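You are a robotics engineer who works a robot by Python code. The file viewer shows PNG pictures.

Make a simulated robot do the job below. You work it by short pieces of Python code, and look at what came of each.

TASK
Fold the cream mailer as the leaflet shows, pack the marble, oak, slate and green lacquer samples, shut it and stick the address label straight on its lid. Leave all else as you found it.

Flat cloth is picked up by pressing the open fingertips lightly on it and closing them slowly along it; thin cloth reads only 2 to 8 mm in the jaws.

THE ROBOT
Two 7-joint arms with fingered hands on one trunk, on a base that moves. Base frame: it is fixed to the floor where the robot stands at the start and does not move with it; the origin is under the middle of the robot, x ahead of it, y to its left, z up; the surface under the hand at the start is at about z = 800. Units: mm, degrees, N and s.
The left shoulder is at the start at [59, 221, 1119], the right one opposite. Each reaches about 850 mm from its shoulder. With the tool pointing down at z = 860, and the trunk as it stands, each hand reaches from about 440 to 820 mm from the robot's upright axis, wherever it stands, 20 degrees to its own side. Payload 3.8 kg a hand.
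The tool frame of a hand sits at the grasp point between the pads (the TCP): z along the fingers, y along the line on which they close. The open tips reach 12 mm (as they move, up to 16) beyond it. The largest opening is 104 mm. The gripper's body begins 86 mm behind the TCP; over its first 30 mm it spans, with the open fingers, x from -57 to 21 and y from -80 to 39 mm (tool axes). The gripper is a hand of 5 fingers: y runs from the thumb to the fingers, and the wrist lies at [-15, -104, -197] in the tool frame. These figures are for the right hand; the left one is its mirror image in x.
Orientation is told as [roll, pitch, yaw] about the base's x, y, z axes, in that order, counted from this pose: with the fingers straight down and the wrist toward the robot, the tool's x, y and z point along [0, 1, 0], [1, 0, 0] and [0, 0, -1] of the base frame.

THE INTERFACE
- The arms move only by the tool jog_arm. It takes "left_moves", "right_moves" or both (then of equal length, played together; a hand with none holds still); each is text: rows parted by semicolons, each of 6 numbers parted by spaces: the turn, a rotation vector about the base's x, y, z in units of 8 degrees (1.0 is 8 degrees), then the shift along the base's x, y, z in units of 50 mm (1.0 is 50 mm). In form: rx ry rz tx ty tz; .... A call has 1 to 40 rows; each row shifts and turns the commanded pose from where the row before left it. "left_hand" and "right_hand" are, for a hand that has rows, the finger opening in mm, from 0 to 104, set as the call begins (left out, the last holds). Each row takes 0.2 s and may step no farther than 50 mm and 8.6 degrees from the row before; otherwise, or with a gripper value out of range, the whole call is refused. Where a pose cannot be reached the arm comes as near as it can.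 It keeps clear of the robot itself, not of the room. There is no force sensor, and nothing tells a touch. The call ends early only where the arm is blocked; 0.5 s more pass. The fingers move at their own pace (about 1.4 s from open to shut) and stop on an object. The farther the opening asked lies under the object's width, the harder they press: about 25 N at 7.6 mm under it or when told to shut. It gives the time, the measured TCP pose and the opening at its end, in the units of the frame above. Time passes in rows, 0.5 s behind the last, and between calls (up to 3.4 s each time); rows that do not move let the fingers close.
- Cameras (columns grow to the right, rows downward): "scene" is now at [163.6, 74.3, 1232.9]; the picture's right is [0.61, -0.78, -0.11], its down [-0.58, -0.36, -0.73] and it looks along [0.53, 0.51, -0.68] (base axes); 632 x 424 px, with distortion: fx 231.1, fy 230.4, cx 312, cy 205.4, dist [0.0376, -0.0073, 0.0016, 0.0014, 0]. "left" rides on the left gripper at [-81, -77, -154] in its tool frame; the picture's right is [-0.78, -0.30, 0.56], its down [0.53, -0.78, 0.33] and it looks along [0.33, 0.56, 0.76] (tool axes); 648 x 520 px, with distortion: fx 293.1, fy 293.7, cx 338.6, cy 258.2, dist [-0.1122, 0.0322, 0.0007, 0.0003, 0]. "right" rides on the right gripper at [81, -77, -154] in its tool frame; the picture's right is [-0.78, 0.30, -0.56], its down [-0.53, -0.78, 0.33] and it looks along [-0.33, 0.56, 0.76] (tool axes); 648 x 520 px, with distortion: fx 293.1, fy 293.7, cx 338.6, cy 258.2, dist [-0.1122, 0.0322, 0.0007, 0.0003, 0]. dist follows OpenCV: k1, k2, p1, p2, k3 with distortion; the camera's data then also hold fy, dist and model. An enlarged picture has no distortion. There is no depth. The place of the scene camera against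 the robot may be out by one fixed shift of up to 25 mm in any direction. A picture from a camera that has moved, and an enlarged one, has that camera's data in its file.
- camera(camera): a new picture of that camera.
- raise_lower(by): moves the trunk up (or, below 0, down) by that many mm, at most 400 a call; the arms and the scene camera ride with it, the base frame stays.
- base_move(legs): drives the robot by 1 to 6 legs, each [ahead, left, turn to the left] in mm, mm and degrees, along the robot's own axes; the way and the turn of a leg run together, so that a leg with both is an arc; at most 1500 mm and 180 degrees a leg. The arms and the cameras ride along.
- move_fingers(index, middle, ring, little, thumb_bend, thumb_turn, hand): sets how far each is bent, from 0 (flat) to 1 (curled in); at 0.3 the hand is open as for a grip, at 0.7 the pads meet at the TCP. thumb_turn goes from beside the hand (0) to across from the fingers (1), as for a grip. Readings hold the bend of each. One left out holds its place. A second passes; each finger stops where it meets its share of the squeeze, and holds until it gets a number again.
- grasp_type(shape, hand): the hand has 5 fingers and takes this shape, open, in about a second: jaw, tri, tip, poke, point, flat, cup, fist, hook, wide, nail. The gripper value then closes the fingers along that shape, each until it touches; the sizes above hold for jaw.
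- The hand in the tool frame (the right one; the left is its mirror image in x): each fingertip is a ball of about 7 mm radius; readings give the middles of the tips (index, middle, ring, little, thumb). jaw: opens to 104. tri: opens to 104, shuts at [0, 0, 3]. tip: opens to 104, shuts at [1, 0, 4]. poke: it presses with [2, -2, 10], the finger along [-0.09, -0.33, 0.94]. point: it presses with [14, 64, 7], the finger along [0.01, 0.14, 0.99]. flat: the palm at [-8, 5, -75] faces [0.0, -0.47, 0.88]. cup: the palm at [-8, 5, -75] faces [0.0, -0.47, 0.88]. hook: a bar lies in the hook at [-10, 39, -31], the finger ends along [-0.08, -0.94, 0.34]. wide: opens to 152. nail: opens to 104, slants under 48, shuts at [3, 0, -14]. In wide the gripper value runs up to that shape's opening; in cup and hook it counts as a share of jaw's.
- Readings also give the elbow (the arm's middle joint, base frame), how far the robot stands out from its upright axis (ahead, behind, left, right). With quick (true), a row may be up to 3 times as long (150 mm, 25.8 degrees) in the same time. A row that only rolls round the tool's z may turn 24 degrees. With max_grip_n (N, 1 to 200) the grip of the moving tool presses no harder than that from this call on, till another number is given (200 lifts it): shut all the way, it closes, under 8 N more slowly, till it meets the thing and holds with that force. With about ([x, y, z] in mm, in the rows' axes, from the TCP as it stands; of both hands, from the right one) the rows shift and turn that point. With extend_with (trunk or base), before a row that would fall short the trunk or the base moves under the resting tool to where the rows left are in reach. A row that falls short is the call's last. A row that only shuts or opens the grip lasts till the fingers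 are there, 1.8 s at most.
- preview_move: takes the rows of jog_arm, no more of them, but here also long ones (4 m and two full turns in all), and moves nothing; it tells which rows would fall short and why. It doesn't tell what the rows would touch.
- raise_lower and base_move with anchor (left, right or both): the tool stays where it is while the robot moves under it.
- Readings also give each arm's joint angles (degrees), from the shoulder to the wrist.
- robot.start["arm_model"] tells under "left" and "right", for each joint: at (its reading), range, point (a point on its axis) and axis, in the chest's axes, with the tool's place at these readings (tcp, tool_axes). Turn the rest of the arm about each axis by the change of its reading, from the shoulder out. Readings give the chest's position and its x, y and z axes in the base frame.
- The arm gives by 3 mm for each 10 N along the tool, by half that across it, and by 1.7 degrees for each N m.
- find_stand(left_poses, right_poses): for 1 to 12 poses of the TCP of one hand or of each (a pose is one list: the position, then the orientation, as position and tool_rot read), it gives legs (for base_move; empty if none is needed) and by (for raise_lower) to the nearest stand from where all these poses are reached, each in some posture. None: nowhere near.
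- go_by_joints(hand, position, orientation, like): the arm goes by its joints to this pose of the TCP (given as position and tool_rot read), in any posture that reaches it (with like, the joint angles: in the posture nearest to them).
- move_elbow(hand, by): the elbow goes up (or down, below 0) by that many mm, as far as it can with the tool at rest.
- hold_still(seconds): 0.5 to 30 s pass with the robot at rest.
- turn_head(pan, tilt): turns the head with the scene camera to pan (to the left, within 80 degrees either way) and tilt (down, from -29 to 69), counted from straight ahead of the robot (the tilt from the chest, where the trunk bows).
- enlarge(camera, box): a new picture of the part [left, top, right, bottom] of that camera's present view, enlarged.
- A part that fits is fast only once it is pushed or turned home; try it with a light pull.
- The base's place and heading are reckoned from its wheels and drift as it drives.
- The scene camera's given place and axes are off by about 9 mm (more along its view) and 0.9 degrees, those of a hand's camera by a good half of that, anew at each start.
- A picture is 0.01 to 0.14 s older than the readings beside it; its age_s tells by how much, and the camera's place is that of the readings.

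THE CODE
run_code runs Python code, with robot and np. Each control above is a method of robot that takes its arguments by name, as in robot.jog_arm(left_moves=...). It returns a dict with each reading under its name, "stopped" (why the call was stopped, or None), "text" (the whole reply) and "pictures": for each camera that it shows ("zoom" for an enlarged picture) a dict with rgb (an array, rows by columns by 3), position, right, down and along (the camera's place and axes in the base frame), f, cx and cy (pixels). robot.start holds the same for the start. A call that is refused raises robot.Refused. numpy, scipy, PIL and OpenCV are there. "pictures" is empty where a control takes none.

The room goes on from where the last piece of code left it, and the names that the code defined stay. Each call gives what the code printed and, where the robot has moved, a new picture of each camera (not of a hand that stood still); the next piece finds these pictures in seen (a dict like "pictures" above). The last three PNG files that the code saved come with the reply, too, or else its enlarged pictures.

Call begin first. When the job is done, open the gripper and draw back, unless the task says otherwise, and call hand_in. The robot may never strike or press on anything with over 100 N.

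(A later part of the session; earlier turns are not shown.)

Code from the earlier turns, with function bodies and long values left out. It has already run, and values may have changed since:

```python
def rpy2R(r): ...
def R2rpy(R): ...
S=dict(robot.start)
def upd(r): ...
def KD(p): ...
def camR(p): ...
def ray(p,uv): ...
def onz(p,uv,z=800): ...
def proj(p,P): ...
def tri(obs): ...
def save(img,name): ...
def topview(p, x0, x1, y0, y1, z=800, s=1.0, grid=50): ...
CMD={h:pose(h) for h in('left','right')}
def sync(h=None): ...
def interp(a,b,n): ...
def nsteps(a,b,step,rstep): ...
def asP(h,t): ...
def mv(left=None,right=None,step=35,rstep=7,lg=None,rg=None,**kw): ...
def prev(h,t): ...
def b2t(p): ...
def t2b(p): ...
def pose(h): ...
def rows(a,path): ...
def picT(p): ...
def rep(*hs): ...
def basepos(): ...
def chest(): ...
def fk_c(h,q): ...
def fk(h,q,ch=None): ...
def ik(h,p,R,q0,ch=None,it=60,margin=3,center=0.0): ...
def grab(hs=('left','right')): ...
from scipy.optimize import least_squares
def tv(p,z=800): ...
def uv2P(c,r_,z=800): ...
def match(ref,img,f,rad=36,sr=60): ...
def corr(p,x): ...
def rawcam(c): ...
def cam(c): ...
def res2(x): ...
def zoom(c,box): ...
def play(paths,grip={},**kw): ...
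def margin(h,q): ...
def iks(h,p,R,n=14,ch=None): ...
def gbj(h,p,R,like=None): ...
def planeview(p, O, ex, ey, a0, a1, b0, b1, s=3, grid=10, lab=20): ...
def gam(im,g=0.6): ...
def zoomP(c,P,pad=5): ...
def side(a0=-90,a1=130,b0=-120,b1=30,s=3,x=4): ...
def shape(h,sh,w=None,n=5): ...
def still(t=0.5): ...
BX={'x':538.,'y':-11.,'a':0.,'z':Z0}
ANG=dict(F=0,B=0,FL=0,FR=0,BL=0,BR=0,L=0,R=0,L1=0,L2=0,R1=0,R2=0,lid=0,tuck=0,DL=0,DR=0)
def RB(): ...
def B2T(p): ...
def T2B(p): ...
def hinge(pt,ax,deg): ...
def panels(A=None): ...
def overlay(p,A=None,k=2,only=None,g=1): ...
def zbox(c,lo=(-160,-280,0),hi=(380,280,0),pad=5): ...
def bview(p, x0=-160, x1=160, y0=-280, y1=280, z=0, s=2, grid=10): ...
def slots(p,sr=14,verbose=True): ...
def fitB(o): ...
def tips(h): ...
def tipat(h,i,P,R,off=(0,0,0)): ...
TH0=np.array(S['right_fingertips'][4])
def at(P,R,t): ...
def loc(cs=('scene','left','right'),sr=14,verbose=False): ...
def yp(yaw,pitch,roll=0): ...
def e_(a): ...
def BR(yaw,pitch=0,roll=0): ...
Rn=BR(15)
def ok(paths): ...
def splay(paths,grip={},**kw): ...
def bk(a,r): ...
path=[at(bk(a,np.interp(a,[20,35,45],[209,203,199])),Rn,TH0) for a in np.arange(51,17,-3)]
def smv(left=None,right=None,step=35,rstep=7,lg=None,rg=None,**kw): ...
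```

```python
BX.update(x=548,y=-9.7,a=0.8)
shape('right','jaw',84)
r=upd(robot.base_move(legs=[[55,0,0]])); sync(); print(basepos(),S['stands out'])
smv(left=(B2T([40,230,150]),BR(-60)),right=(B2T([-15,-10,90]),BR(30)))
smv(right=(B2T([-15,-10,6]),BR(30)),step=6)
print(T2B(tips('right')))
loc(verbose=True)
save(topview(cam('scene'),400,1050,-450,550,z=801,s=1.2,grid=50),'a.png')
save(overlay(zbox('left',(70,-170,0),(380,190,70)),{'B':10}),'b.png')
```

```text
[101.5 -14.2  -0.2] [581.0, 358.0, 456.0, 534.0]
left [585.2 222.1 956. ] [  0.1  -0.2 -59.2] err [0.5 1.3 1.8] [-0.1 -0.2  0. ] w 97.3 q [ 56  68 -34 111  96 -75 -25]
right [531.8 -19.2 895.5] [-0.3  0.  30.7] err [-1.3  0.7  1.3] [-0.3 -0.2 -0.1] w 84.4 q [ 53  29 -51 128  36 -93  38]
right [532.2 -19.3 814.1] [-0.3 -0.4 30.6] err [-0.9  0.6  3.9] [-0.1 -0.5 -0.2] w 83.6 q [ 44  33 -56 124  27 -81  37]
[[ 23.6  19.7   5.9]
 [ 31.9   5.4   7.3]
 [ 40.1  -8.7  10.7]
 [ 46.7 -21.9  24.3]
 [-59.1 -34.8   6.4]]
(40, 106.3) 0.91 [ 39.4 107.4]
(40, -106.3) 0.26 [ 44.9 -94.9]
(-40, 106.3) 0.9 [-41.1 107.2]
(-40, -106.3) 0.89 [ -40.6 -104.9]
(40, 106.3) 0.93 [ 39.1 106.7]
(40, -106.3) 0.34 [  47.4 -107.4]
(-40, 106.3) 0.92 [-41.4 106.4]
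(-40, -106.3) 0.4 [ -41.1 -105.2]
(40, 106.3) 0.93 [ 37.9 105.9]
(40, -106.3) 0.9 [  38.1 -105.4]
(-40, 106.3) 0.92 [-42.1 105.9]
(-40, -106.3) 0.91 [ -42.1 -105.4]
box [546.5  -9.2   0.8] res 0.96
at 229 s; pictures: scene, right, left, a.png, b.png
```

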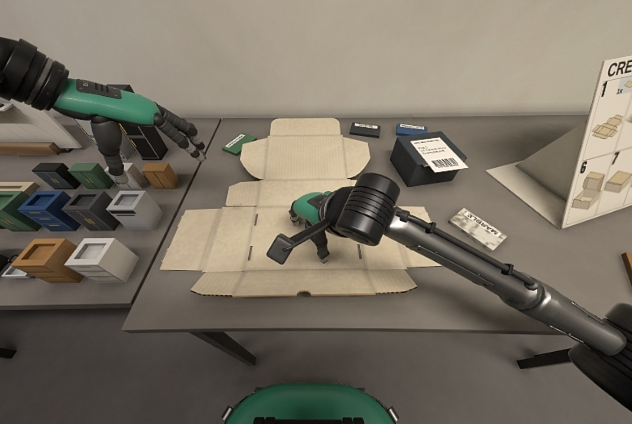

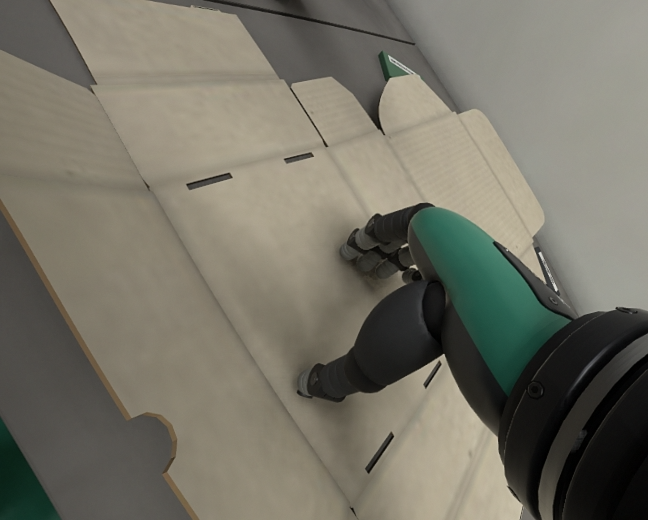

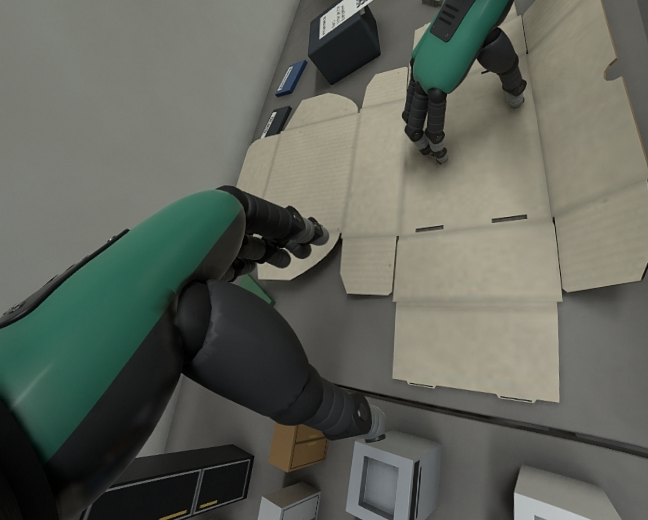

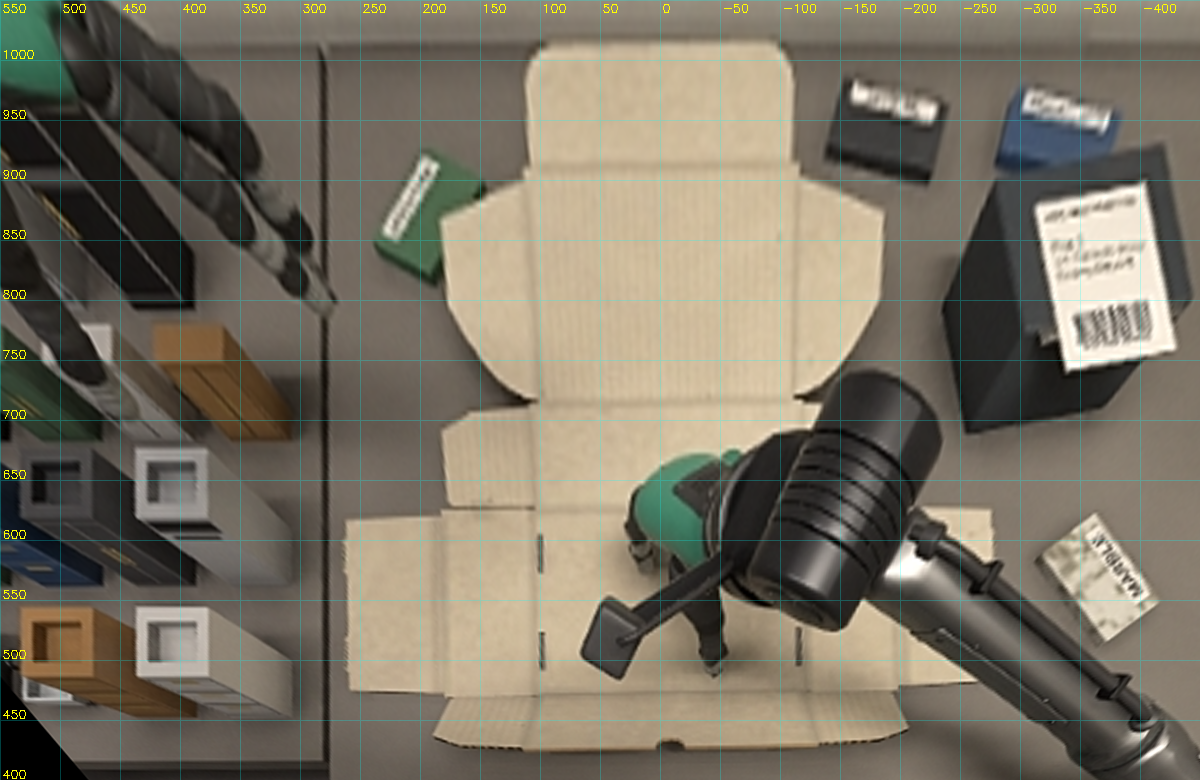

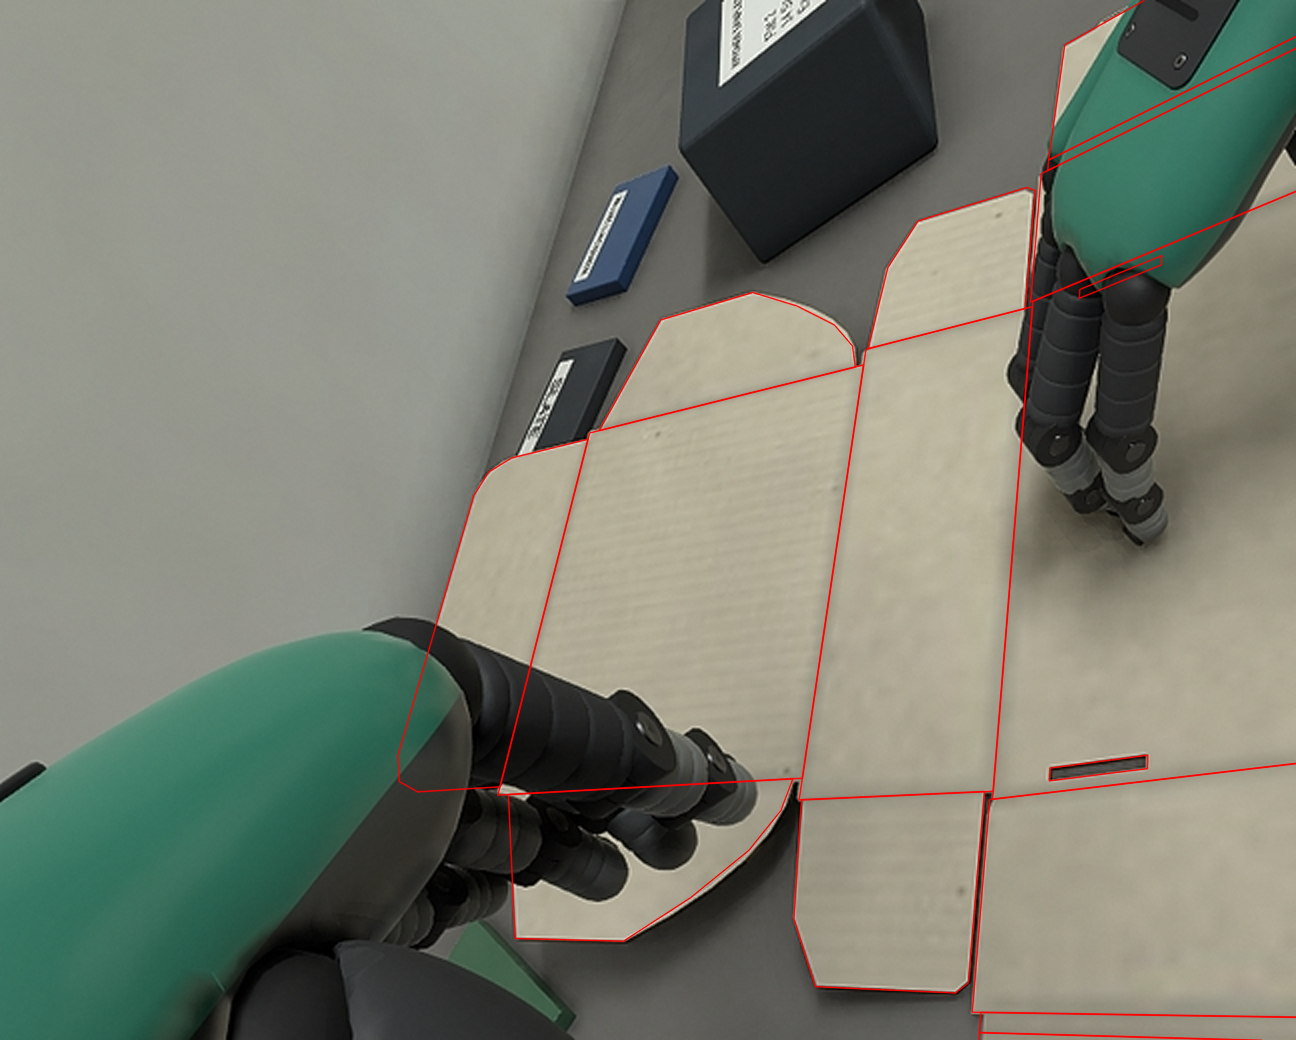

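```python
ANG['B']=10
def pointer(h):
    upd(robot.grasp_type(shape='point',hand=h));still(0.5)
    upd(robot.move_fingers(index=0,hand=h));still(1);print(S[h+'_fingertips'],S[h+'_bend'])
    return np.array(S[h+'_fingertips'][0])
IL=pointer('left')
Rl=BR(-62,10)
smv(left=at(B2T([238,182,90]),Rl,IL))
smv(left=at(B2T([238,182,8]),Rl,IL),step=15)
smv(left=at(B2T([240,158,7]),Rl,IL),step=6)
print(T2B(tips('left')))
save(overlay(zbox('scene',(70,60,0),(330,260,70))),'a.png')
```

```text
[[-11.7, 95.8, -25.2], [9.8, -7.0, -57.3], [24.9, -9.7, -62.7], [38.2, -10.2, -67.4], [-17.3, 30.5, -27.7]] [0.0, 1.0, 1.0, 1.0, 0.99, 0.87]
left [746.2 267.4 885.8] [ -0.1  10.  -61.3] err [ 1.3 -0.7 -0.2] [-0.   0.1 -0. ] w 51.0 q [ 78  35 -47  53  79 -85 -52]
left [743.9 267.3 803.2] [  0.3  10.  -61.1] err [-1.  -0.9 -0.8] [ 0.1 -0.3  0.1] w 51.0 q [ 72  34 -49  50  79 -77 -56]
left [747.  244.7 802.8] [  0.1   9.9 -61.1] err [-0.2  0.6 -0.2] [-0.  -0.1  0.1] w 52.5 q [ 72  32 -50  51  78 -76 -53]
[[240.8 156.3   7.6]
 [213.8 253.2  56.3]
 [226.3 261.8  62.1]
 [238.1 267.8  66.8]
 [204.9 212.4  20.6]]
at 241 s; pictures: scene, left, a.png
```

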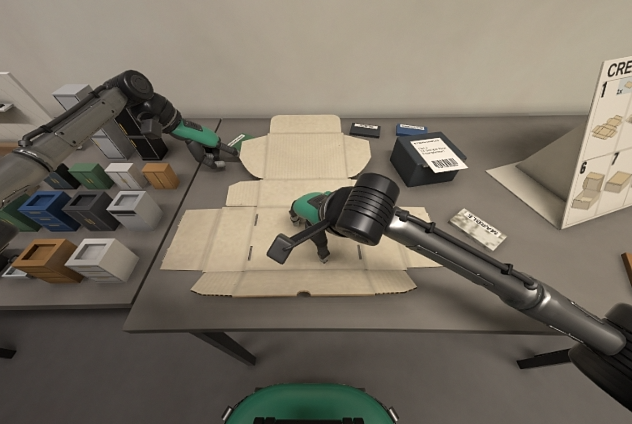

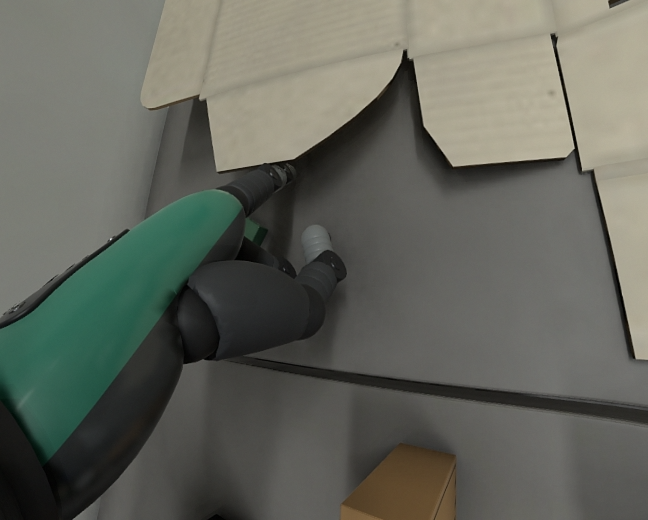

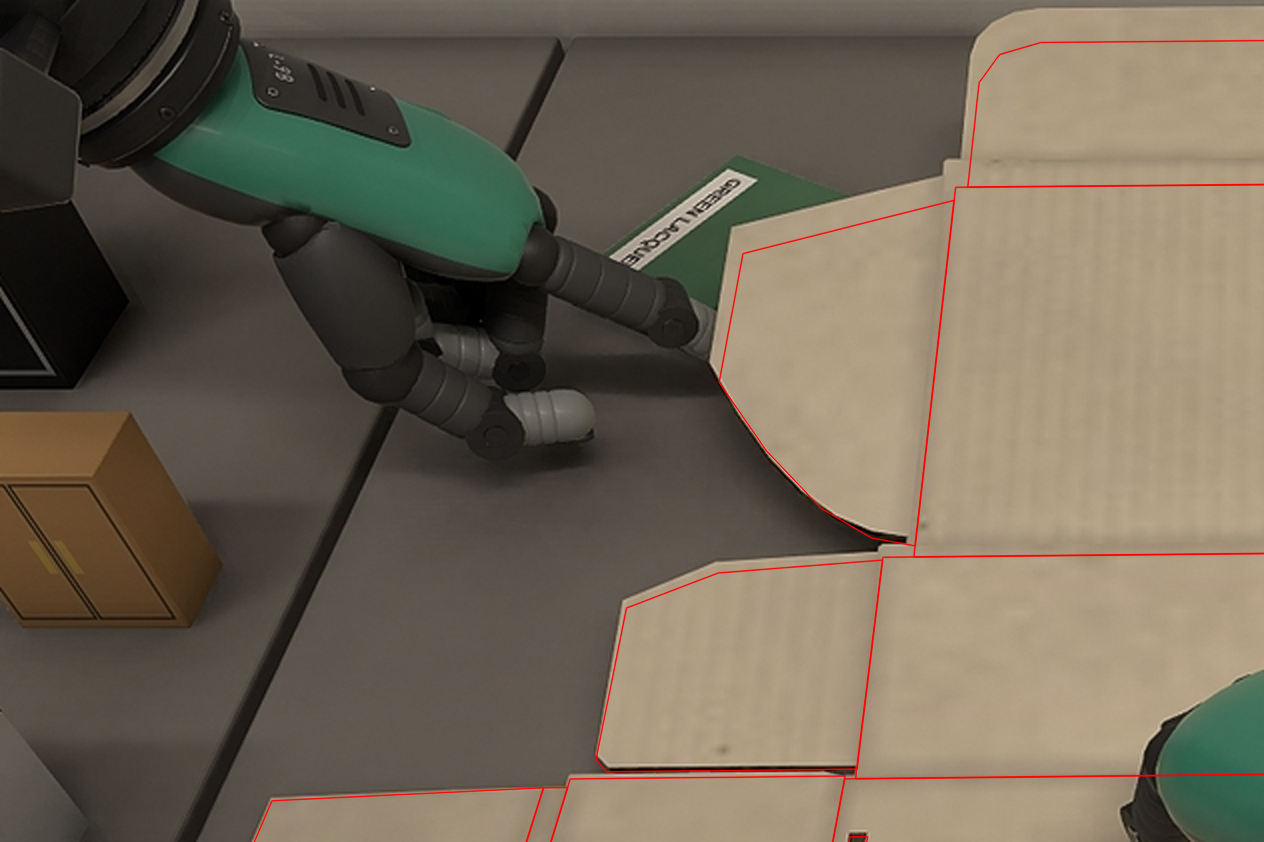

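```python
def lidpt(a,r,y): return B2T([76+r*np.cos(np.radians(a)),y,-1.5+r*np.sin(np.radians(a))])
def lp(a): return at(lidpt(a,np.interp(a,[3,50,90],[164,160,155]),np.interp(a,[3,25],[158,132])),BR(np.interp(a,[3,60],[-62,-88]),np.interp(a,[3,30],[10,-5])),IL)
ok({'left':[lp(a) for a in np.arange(5,100,3)]})
splay({'left':[lp(a) for a in np.arange(5,50,1.5)]});rep('right');print(S['left_fingertips'][0])
save(overlay(cam('scene'),{'B':48}),'a.png')
```

```text
left [724.7 220.7 888.9] [ -0.1  -4.9 -81.5] err [-0.8  1.6 -0.3] [0.1 0.1 0.5] w 50.3 q [ 74  34 -40  54  92 -89 -71]
right [532.5 -19.5 814.6] [-0.2 -0.7 30.5] err [-0.7  0.4  4.4] [ 0.2 -0.7 -0.3] w 84.6 q [ 44  33 -56 125  26 -80  37]
[-3.9, 94.2, -21.8]
at 248 s; pictures: scene, left, a.png
```

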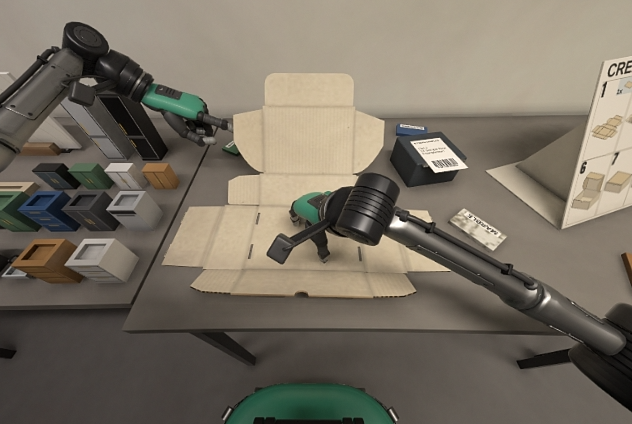

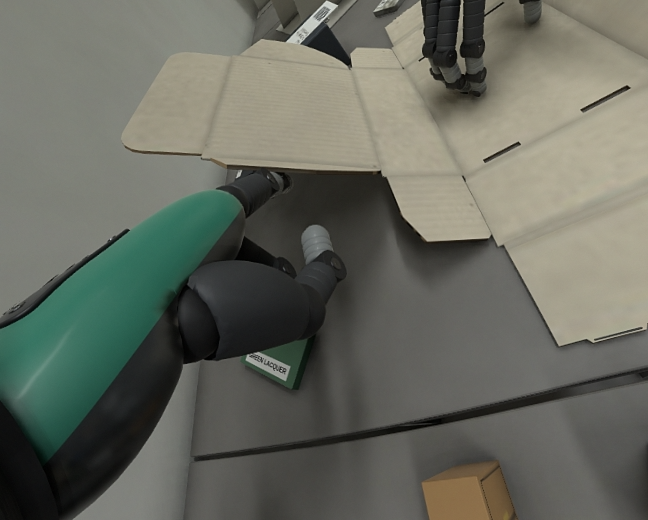

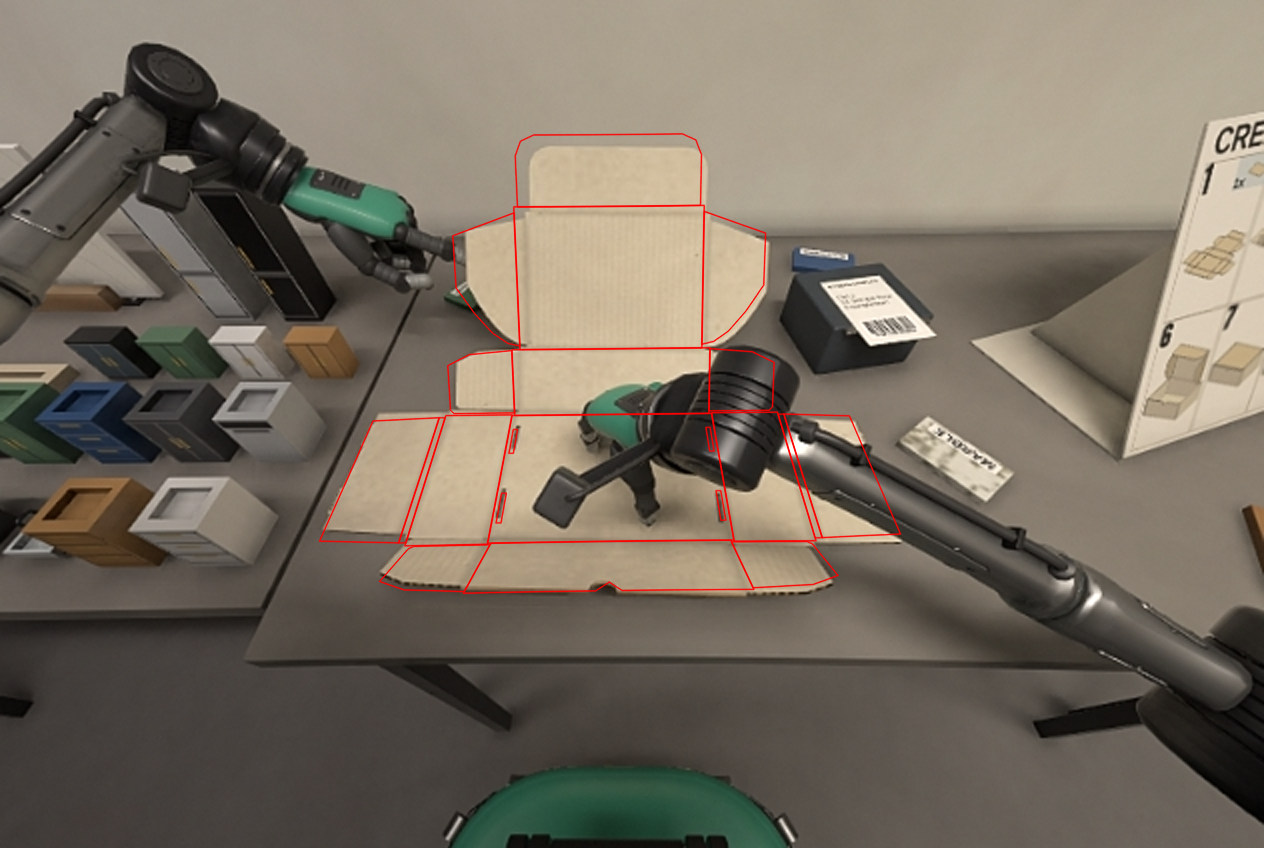

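```python
loc(('scene','left'),verbose=True)
def lp(a): return at(lidpt(a,np.interp(a,[3,50,90],[164,160,155]),np.interp(a,[48,60],[130,122])),BR(np.interp(a,[48,65],[-81,-92]),-5),IL)
splay({'left':[lp(a) for a in np.arange(50,84,1.5)]});rep('right');print(S['left_fingertips'][0])
save(overlay(cam('scene'),{'B':80}),'a.png');save(overlay(cam('left'),{'B':80}),'b.png')
```

```text
(40, 106.3) 0.88 [ 44.9 103.9]
(40, -106.3) 0.25 [ 44.1 -95.9]
(-40, 106.3) 0.87 [-35.6 106.7]
(-40, -106.3) 0.86 [ -43.4 -105.2]
(40, 106.3) 0.91 [ 45.9 104.9]
(40, -106.3) 0.41 [  37.9 -104.9]
(-40, 106.3) 0.91 [-34.1 107.7]
(-40, -106.3) 0.65 [ -41.6 -101.9]
box [547.5  -9.6  -1.5] res 0.85
left [662.9 201.9 924.3] [  0.   -5.2 -93.1] err [-0.2 -0.3  0.4] [-0.2  0.   0.4] w 53.0 q [ 70  41 -40  72 100 -96 -68]
right [532.5 -19.5 814.6] [-0.1 -0.8 30.6] err [-0.7  0.4  4.4] [ 0.3 -0.7 -0.2] w 84.7 q [ 44  33 -56 125  26 -81  37]
[-8.0, 97.1, -26.7]
at 254 s; pictures: scene, left, a.png, b.png
```

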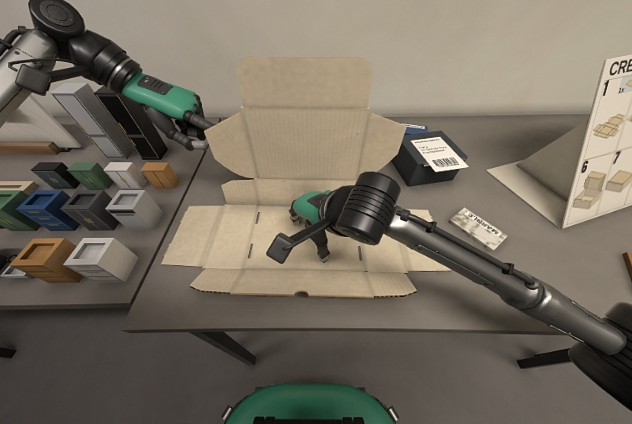

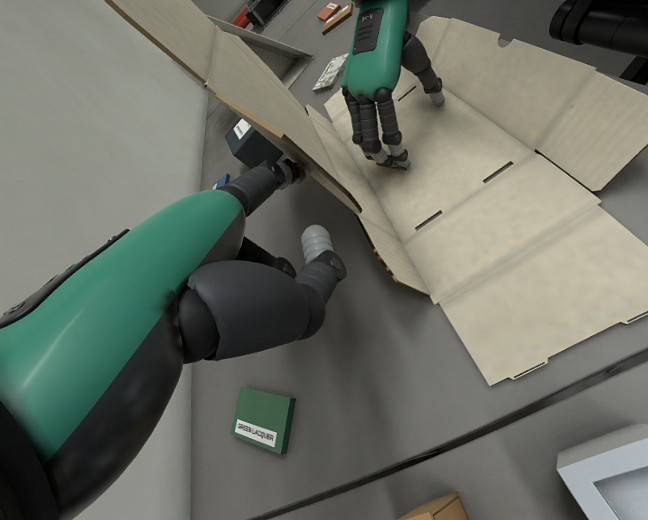

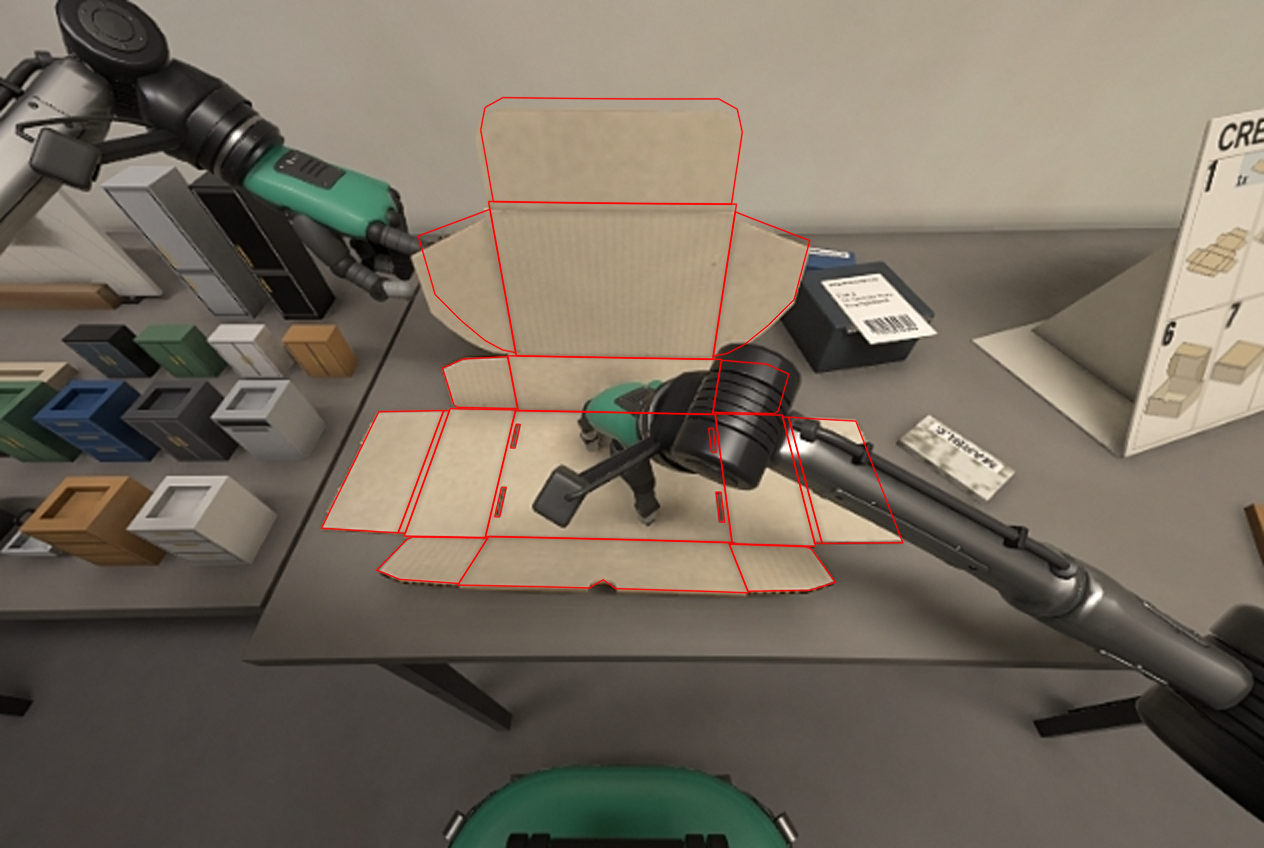

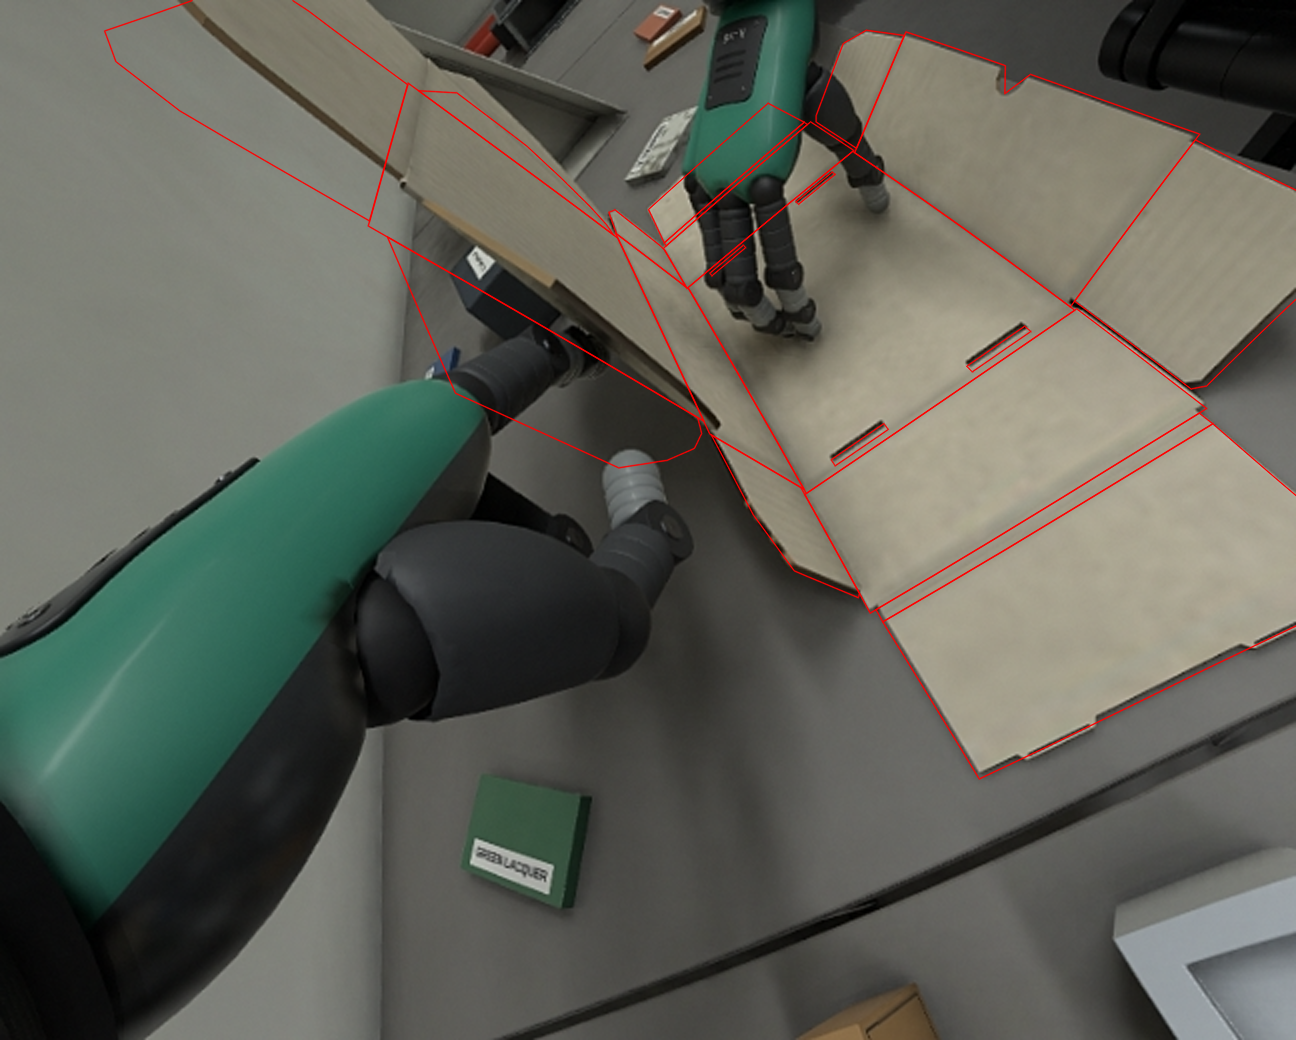

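```python
def lp(a): return at(lidpt(a,155,122),BR(-92,-5),IL)
splay({'left':[lp(a) for a in np.arange(80,42,-3)]})
smv(right=(B2T([-15,-10,25]),BR(30)),step=8)
smv(right=(B2T([-36,0,25]),BR(18)),rg=50,step=5);still(0.5)
smv(right=(B2T([-36,0,6]),BR(18)),step=6)
print(T2B(tips('right')))
loc(('scene','left'),verbose=True)
save(overlay(cam('left'),{'B':52}),'b.png')
```

```text
left hand would fall short: row 13 (row 13: the arm is stretched; short by 8.0 mm and 0.0 degrees; the last pose is in reach with the trunk moved by -150.0 mm; with extend_with the robot looks for a place from which the rows are in reach)
left fingertips at the last pose, as now bent (base frame): [[563.0, 670.0, 922.0], [547.0, 782.0, 933.0], [561.0, 788.0, 939.0], [572.0, 793.0, 943.0], [530.0, 735.0, 907.0]]
Traceback (most recent call last):
  File "code53", line 3, in <module>
    splay({'left':[lp(a) for a in np.arange(80,42,-3)]})
    ~~~~~^^^^^^^^^^^^^^^^^^^^^^^^^^^^^^^^^^^^^^^^^^^^^^^
  File "code45", line 8, in splay
    ok(paths);r=play(paths,grip,**kw);rep(*paths.keys());return r
    ~~^^^^^^^
  File "code45", line 6, in ok
    if 'short' in t: print(t);raise RuntimeError('preview short')
                              ^^^^^^^^^^^^^^^^^^^^^^^^^^^^^^^^^^^
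RuntimeError: preview short
at 255 s; pictures: scene, left
```

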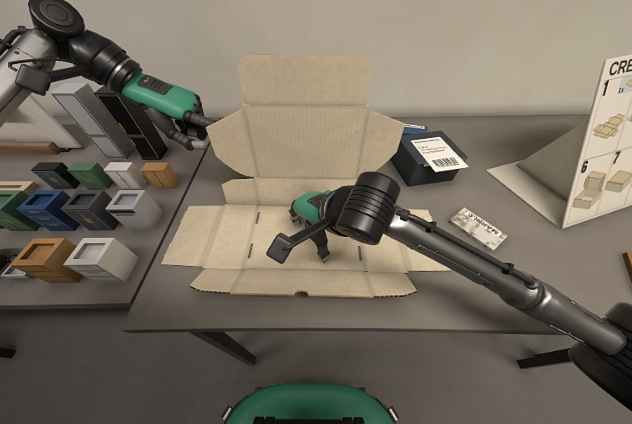

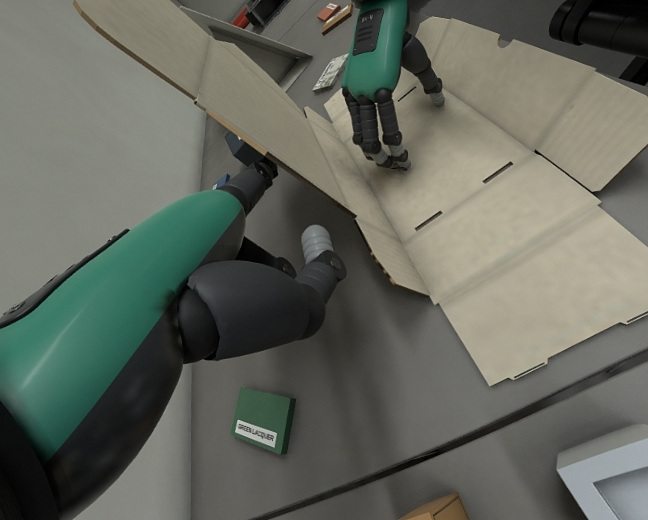

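```python
print(S['left_fingertips'][0])
def lp(a): return at(lidpt(a,155,122),BR(np.interp(a,[45,70],[-78,-92]),-5),IL)
splay({'left':[lp(a) for a in np.arange(80,40,-3)]})
smv(right=(B2T([-15,-10,25]),BR(30)),step=8)
smv(right=(B2T([-36,0,25]),BR(18)),rg=50,step=5);still(0.5)
smv(right=(B2T([-36,0,6]),BR(18)),step=6)
print(T2B(tips('right')))
loc(('scene','left'),verbose=True)
save(overlay(cam('left'),{'B':52}),'b.png')
```

```text
[-8.0, 97.1, -26.7]
left [737.8 201.2 869.9] [ -0.1  -5.2 -79.7] err [-0.4  0.1 -1. ] [-0.2  0.1 -0.2] w 50.5 q [ 74  32 -42  51  92 -86 -71]
right [530.2 -19.  829.4] [-0.   0.2 28.6] err [-2.1  0.2  0.2] [-0.1  0.2  0.1] w 84.8 q [ 45  31 -55 126  27 -85  39]
right [510.   -7.8 829.5] [-0.1 -0.2 16.5] err [-1.5  0.9  0.3] [-0.  -0.2  0. ] w 49.6 q [ 44  27 -59 128  16 -95  52]
right [509.5  -7.7 813.3] [ 0.1 -0.3 16.5] err [-2.   0.9  3.1] [ 0.2 -0.3  0. ] w 50.1 q [ 43  27 -60 127  15 -92  52]
[[ -9.   16.3   5.7]
 [ -3.6   0.3   4.8]
 [  1.8 -14.7   9.1]
 [  8.5 -29.9  21.2]
 [-69.8  -9.8   6.1]]
(40, 106.3) 0.92 [ 39.6 105.7]
(40, -106.3) 0.2 [  51.9 -122.9]
(-40, 106.3) 0.29 [-44.6  95.9]
(-40, -106.3) 0.27 [ -39.6 -106.4]
(40, 106.3) 0.94 [ 40.6 103.7]
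(40, -106.3) 0.96 [  41.6 -107.7]
(-40, 106.3) 0.29 [-39.9 103.2]
(-40, -106.3) 0.24 [ -36.6 -112.9]
box [548.4 -11.5  -1.1] res 1.09
at 262 s; pictures: scene, right, left, b.png
```

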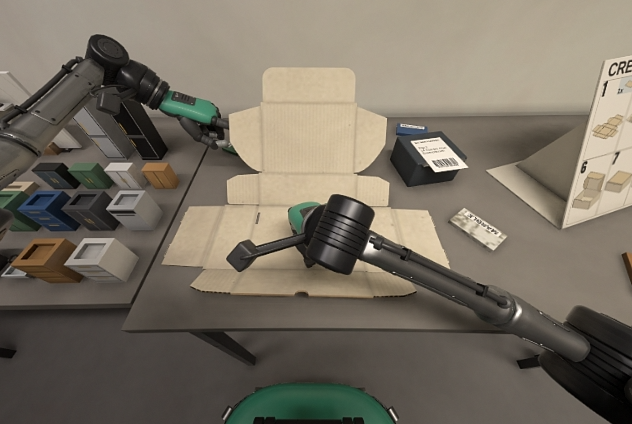

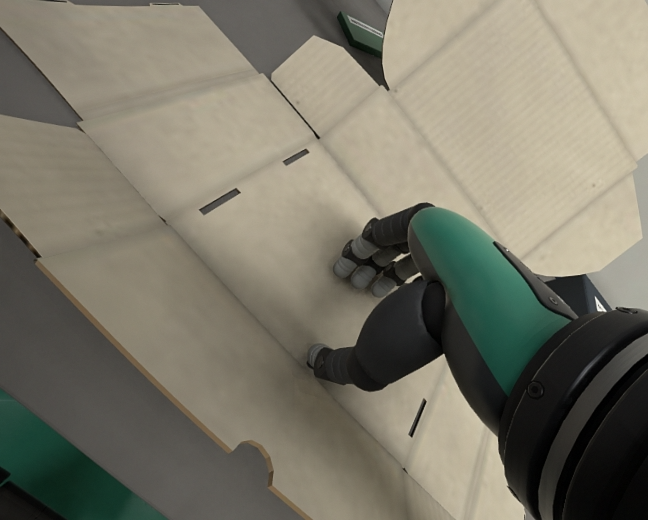

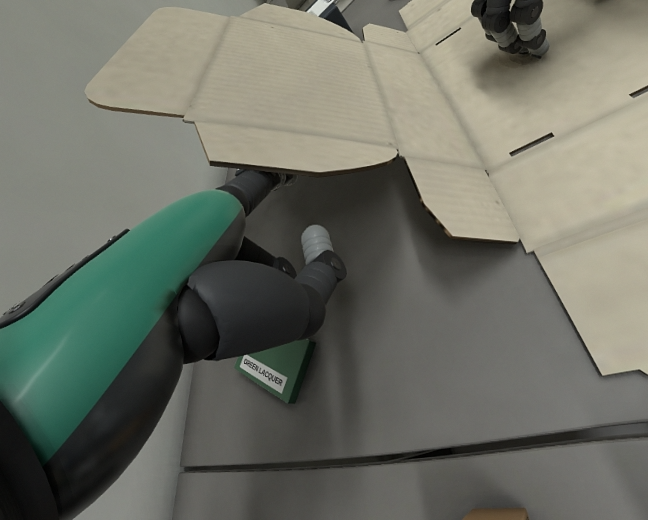

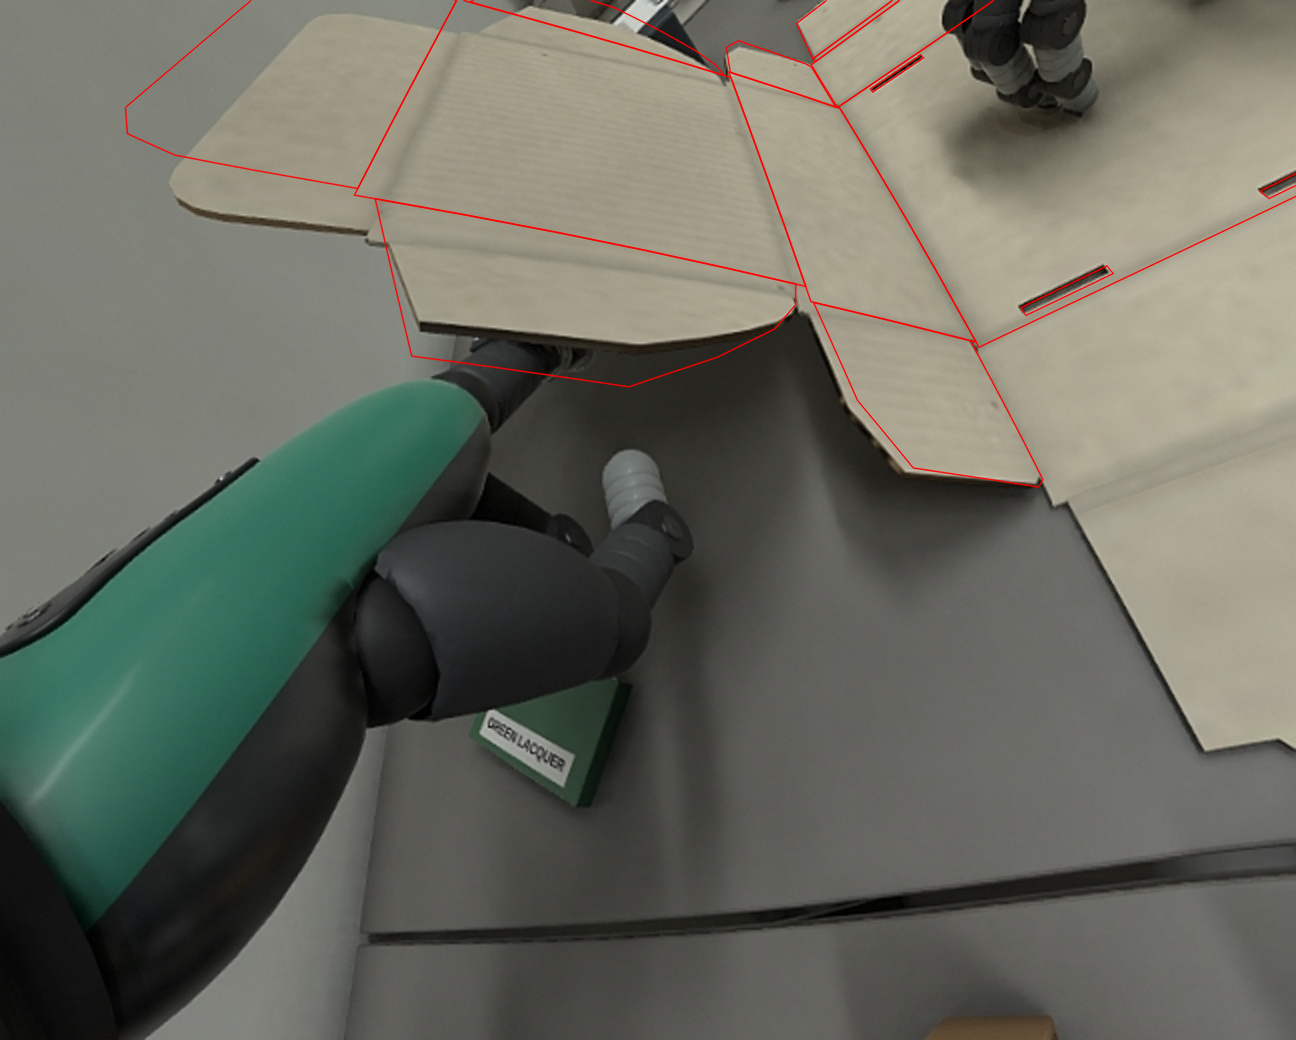

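```python
smv(left=at(lidpt(30,155,135),BR(-70,-3),IL),step=8)
smv(left=at(lidpt(32,150,185),BR(-68,-3),IL),step=12)
smv(left=(B2T([60,270,130]),BR(-80,-15)),step=25)
still(1)
def rest_fit(p,pts,keys):
    # pts: list of (panel, vertex index, (u,v))
    def f(x):
        P=panels(dict(zip(keys,x)));return np.concatenate([proj(p,B2T(P[n][i]))[0]-uv for n,i,uv in pts])
    s=least_squares(f,[ANG[k] for k in keys]);print(dict(zip(keys,s.x.round(1))),np.abs(s.fun).max());return s.x
save(overlay(cam('left'),{'B':45}),'b.png');save(overlay(zbox('scene',(70,-190,0),(300,190,220)),{'B':45}),'a.png')
```

```text
left [741.6 213.3 849.9] [  0.1  -3.2 -70.7] err [-0.1  0.8 -0.1] [-0.2 -0.2  0.4] w 50.5 q [ 70  34 -42  56  88 -79 -63]
left [730.8 263.  852.1] [  0.2  -3.3 -68.9] err [-1.6  1.1  0.1] [-0.2 -0.3  0.2] w 50.5 q [ 68  39 -39  57  90 -81 -65]
left [612.7 260.4 933.4] [  0.3 -14.9 -81. ] err [-0.9  3.1 -0.8] [ 0.1 -0.3  0.2] w 50.5 q [ 51  59 -26  88 113 -84 -64]
at 268 s; pictures: scene, left, b.png, a.png
```

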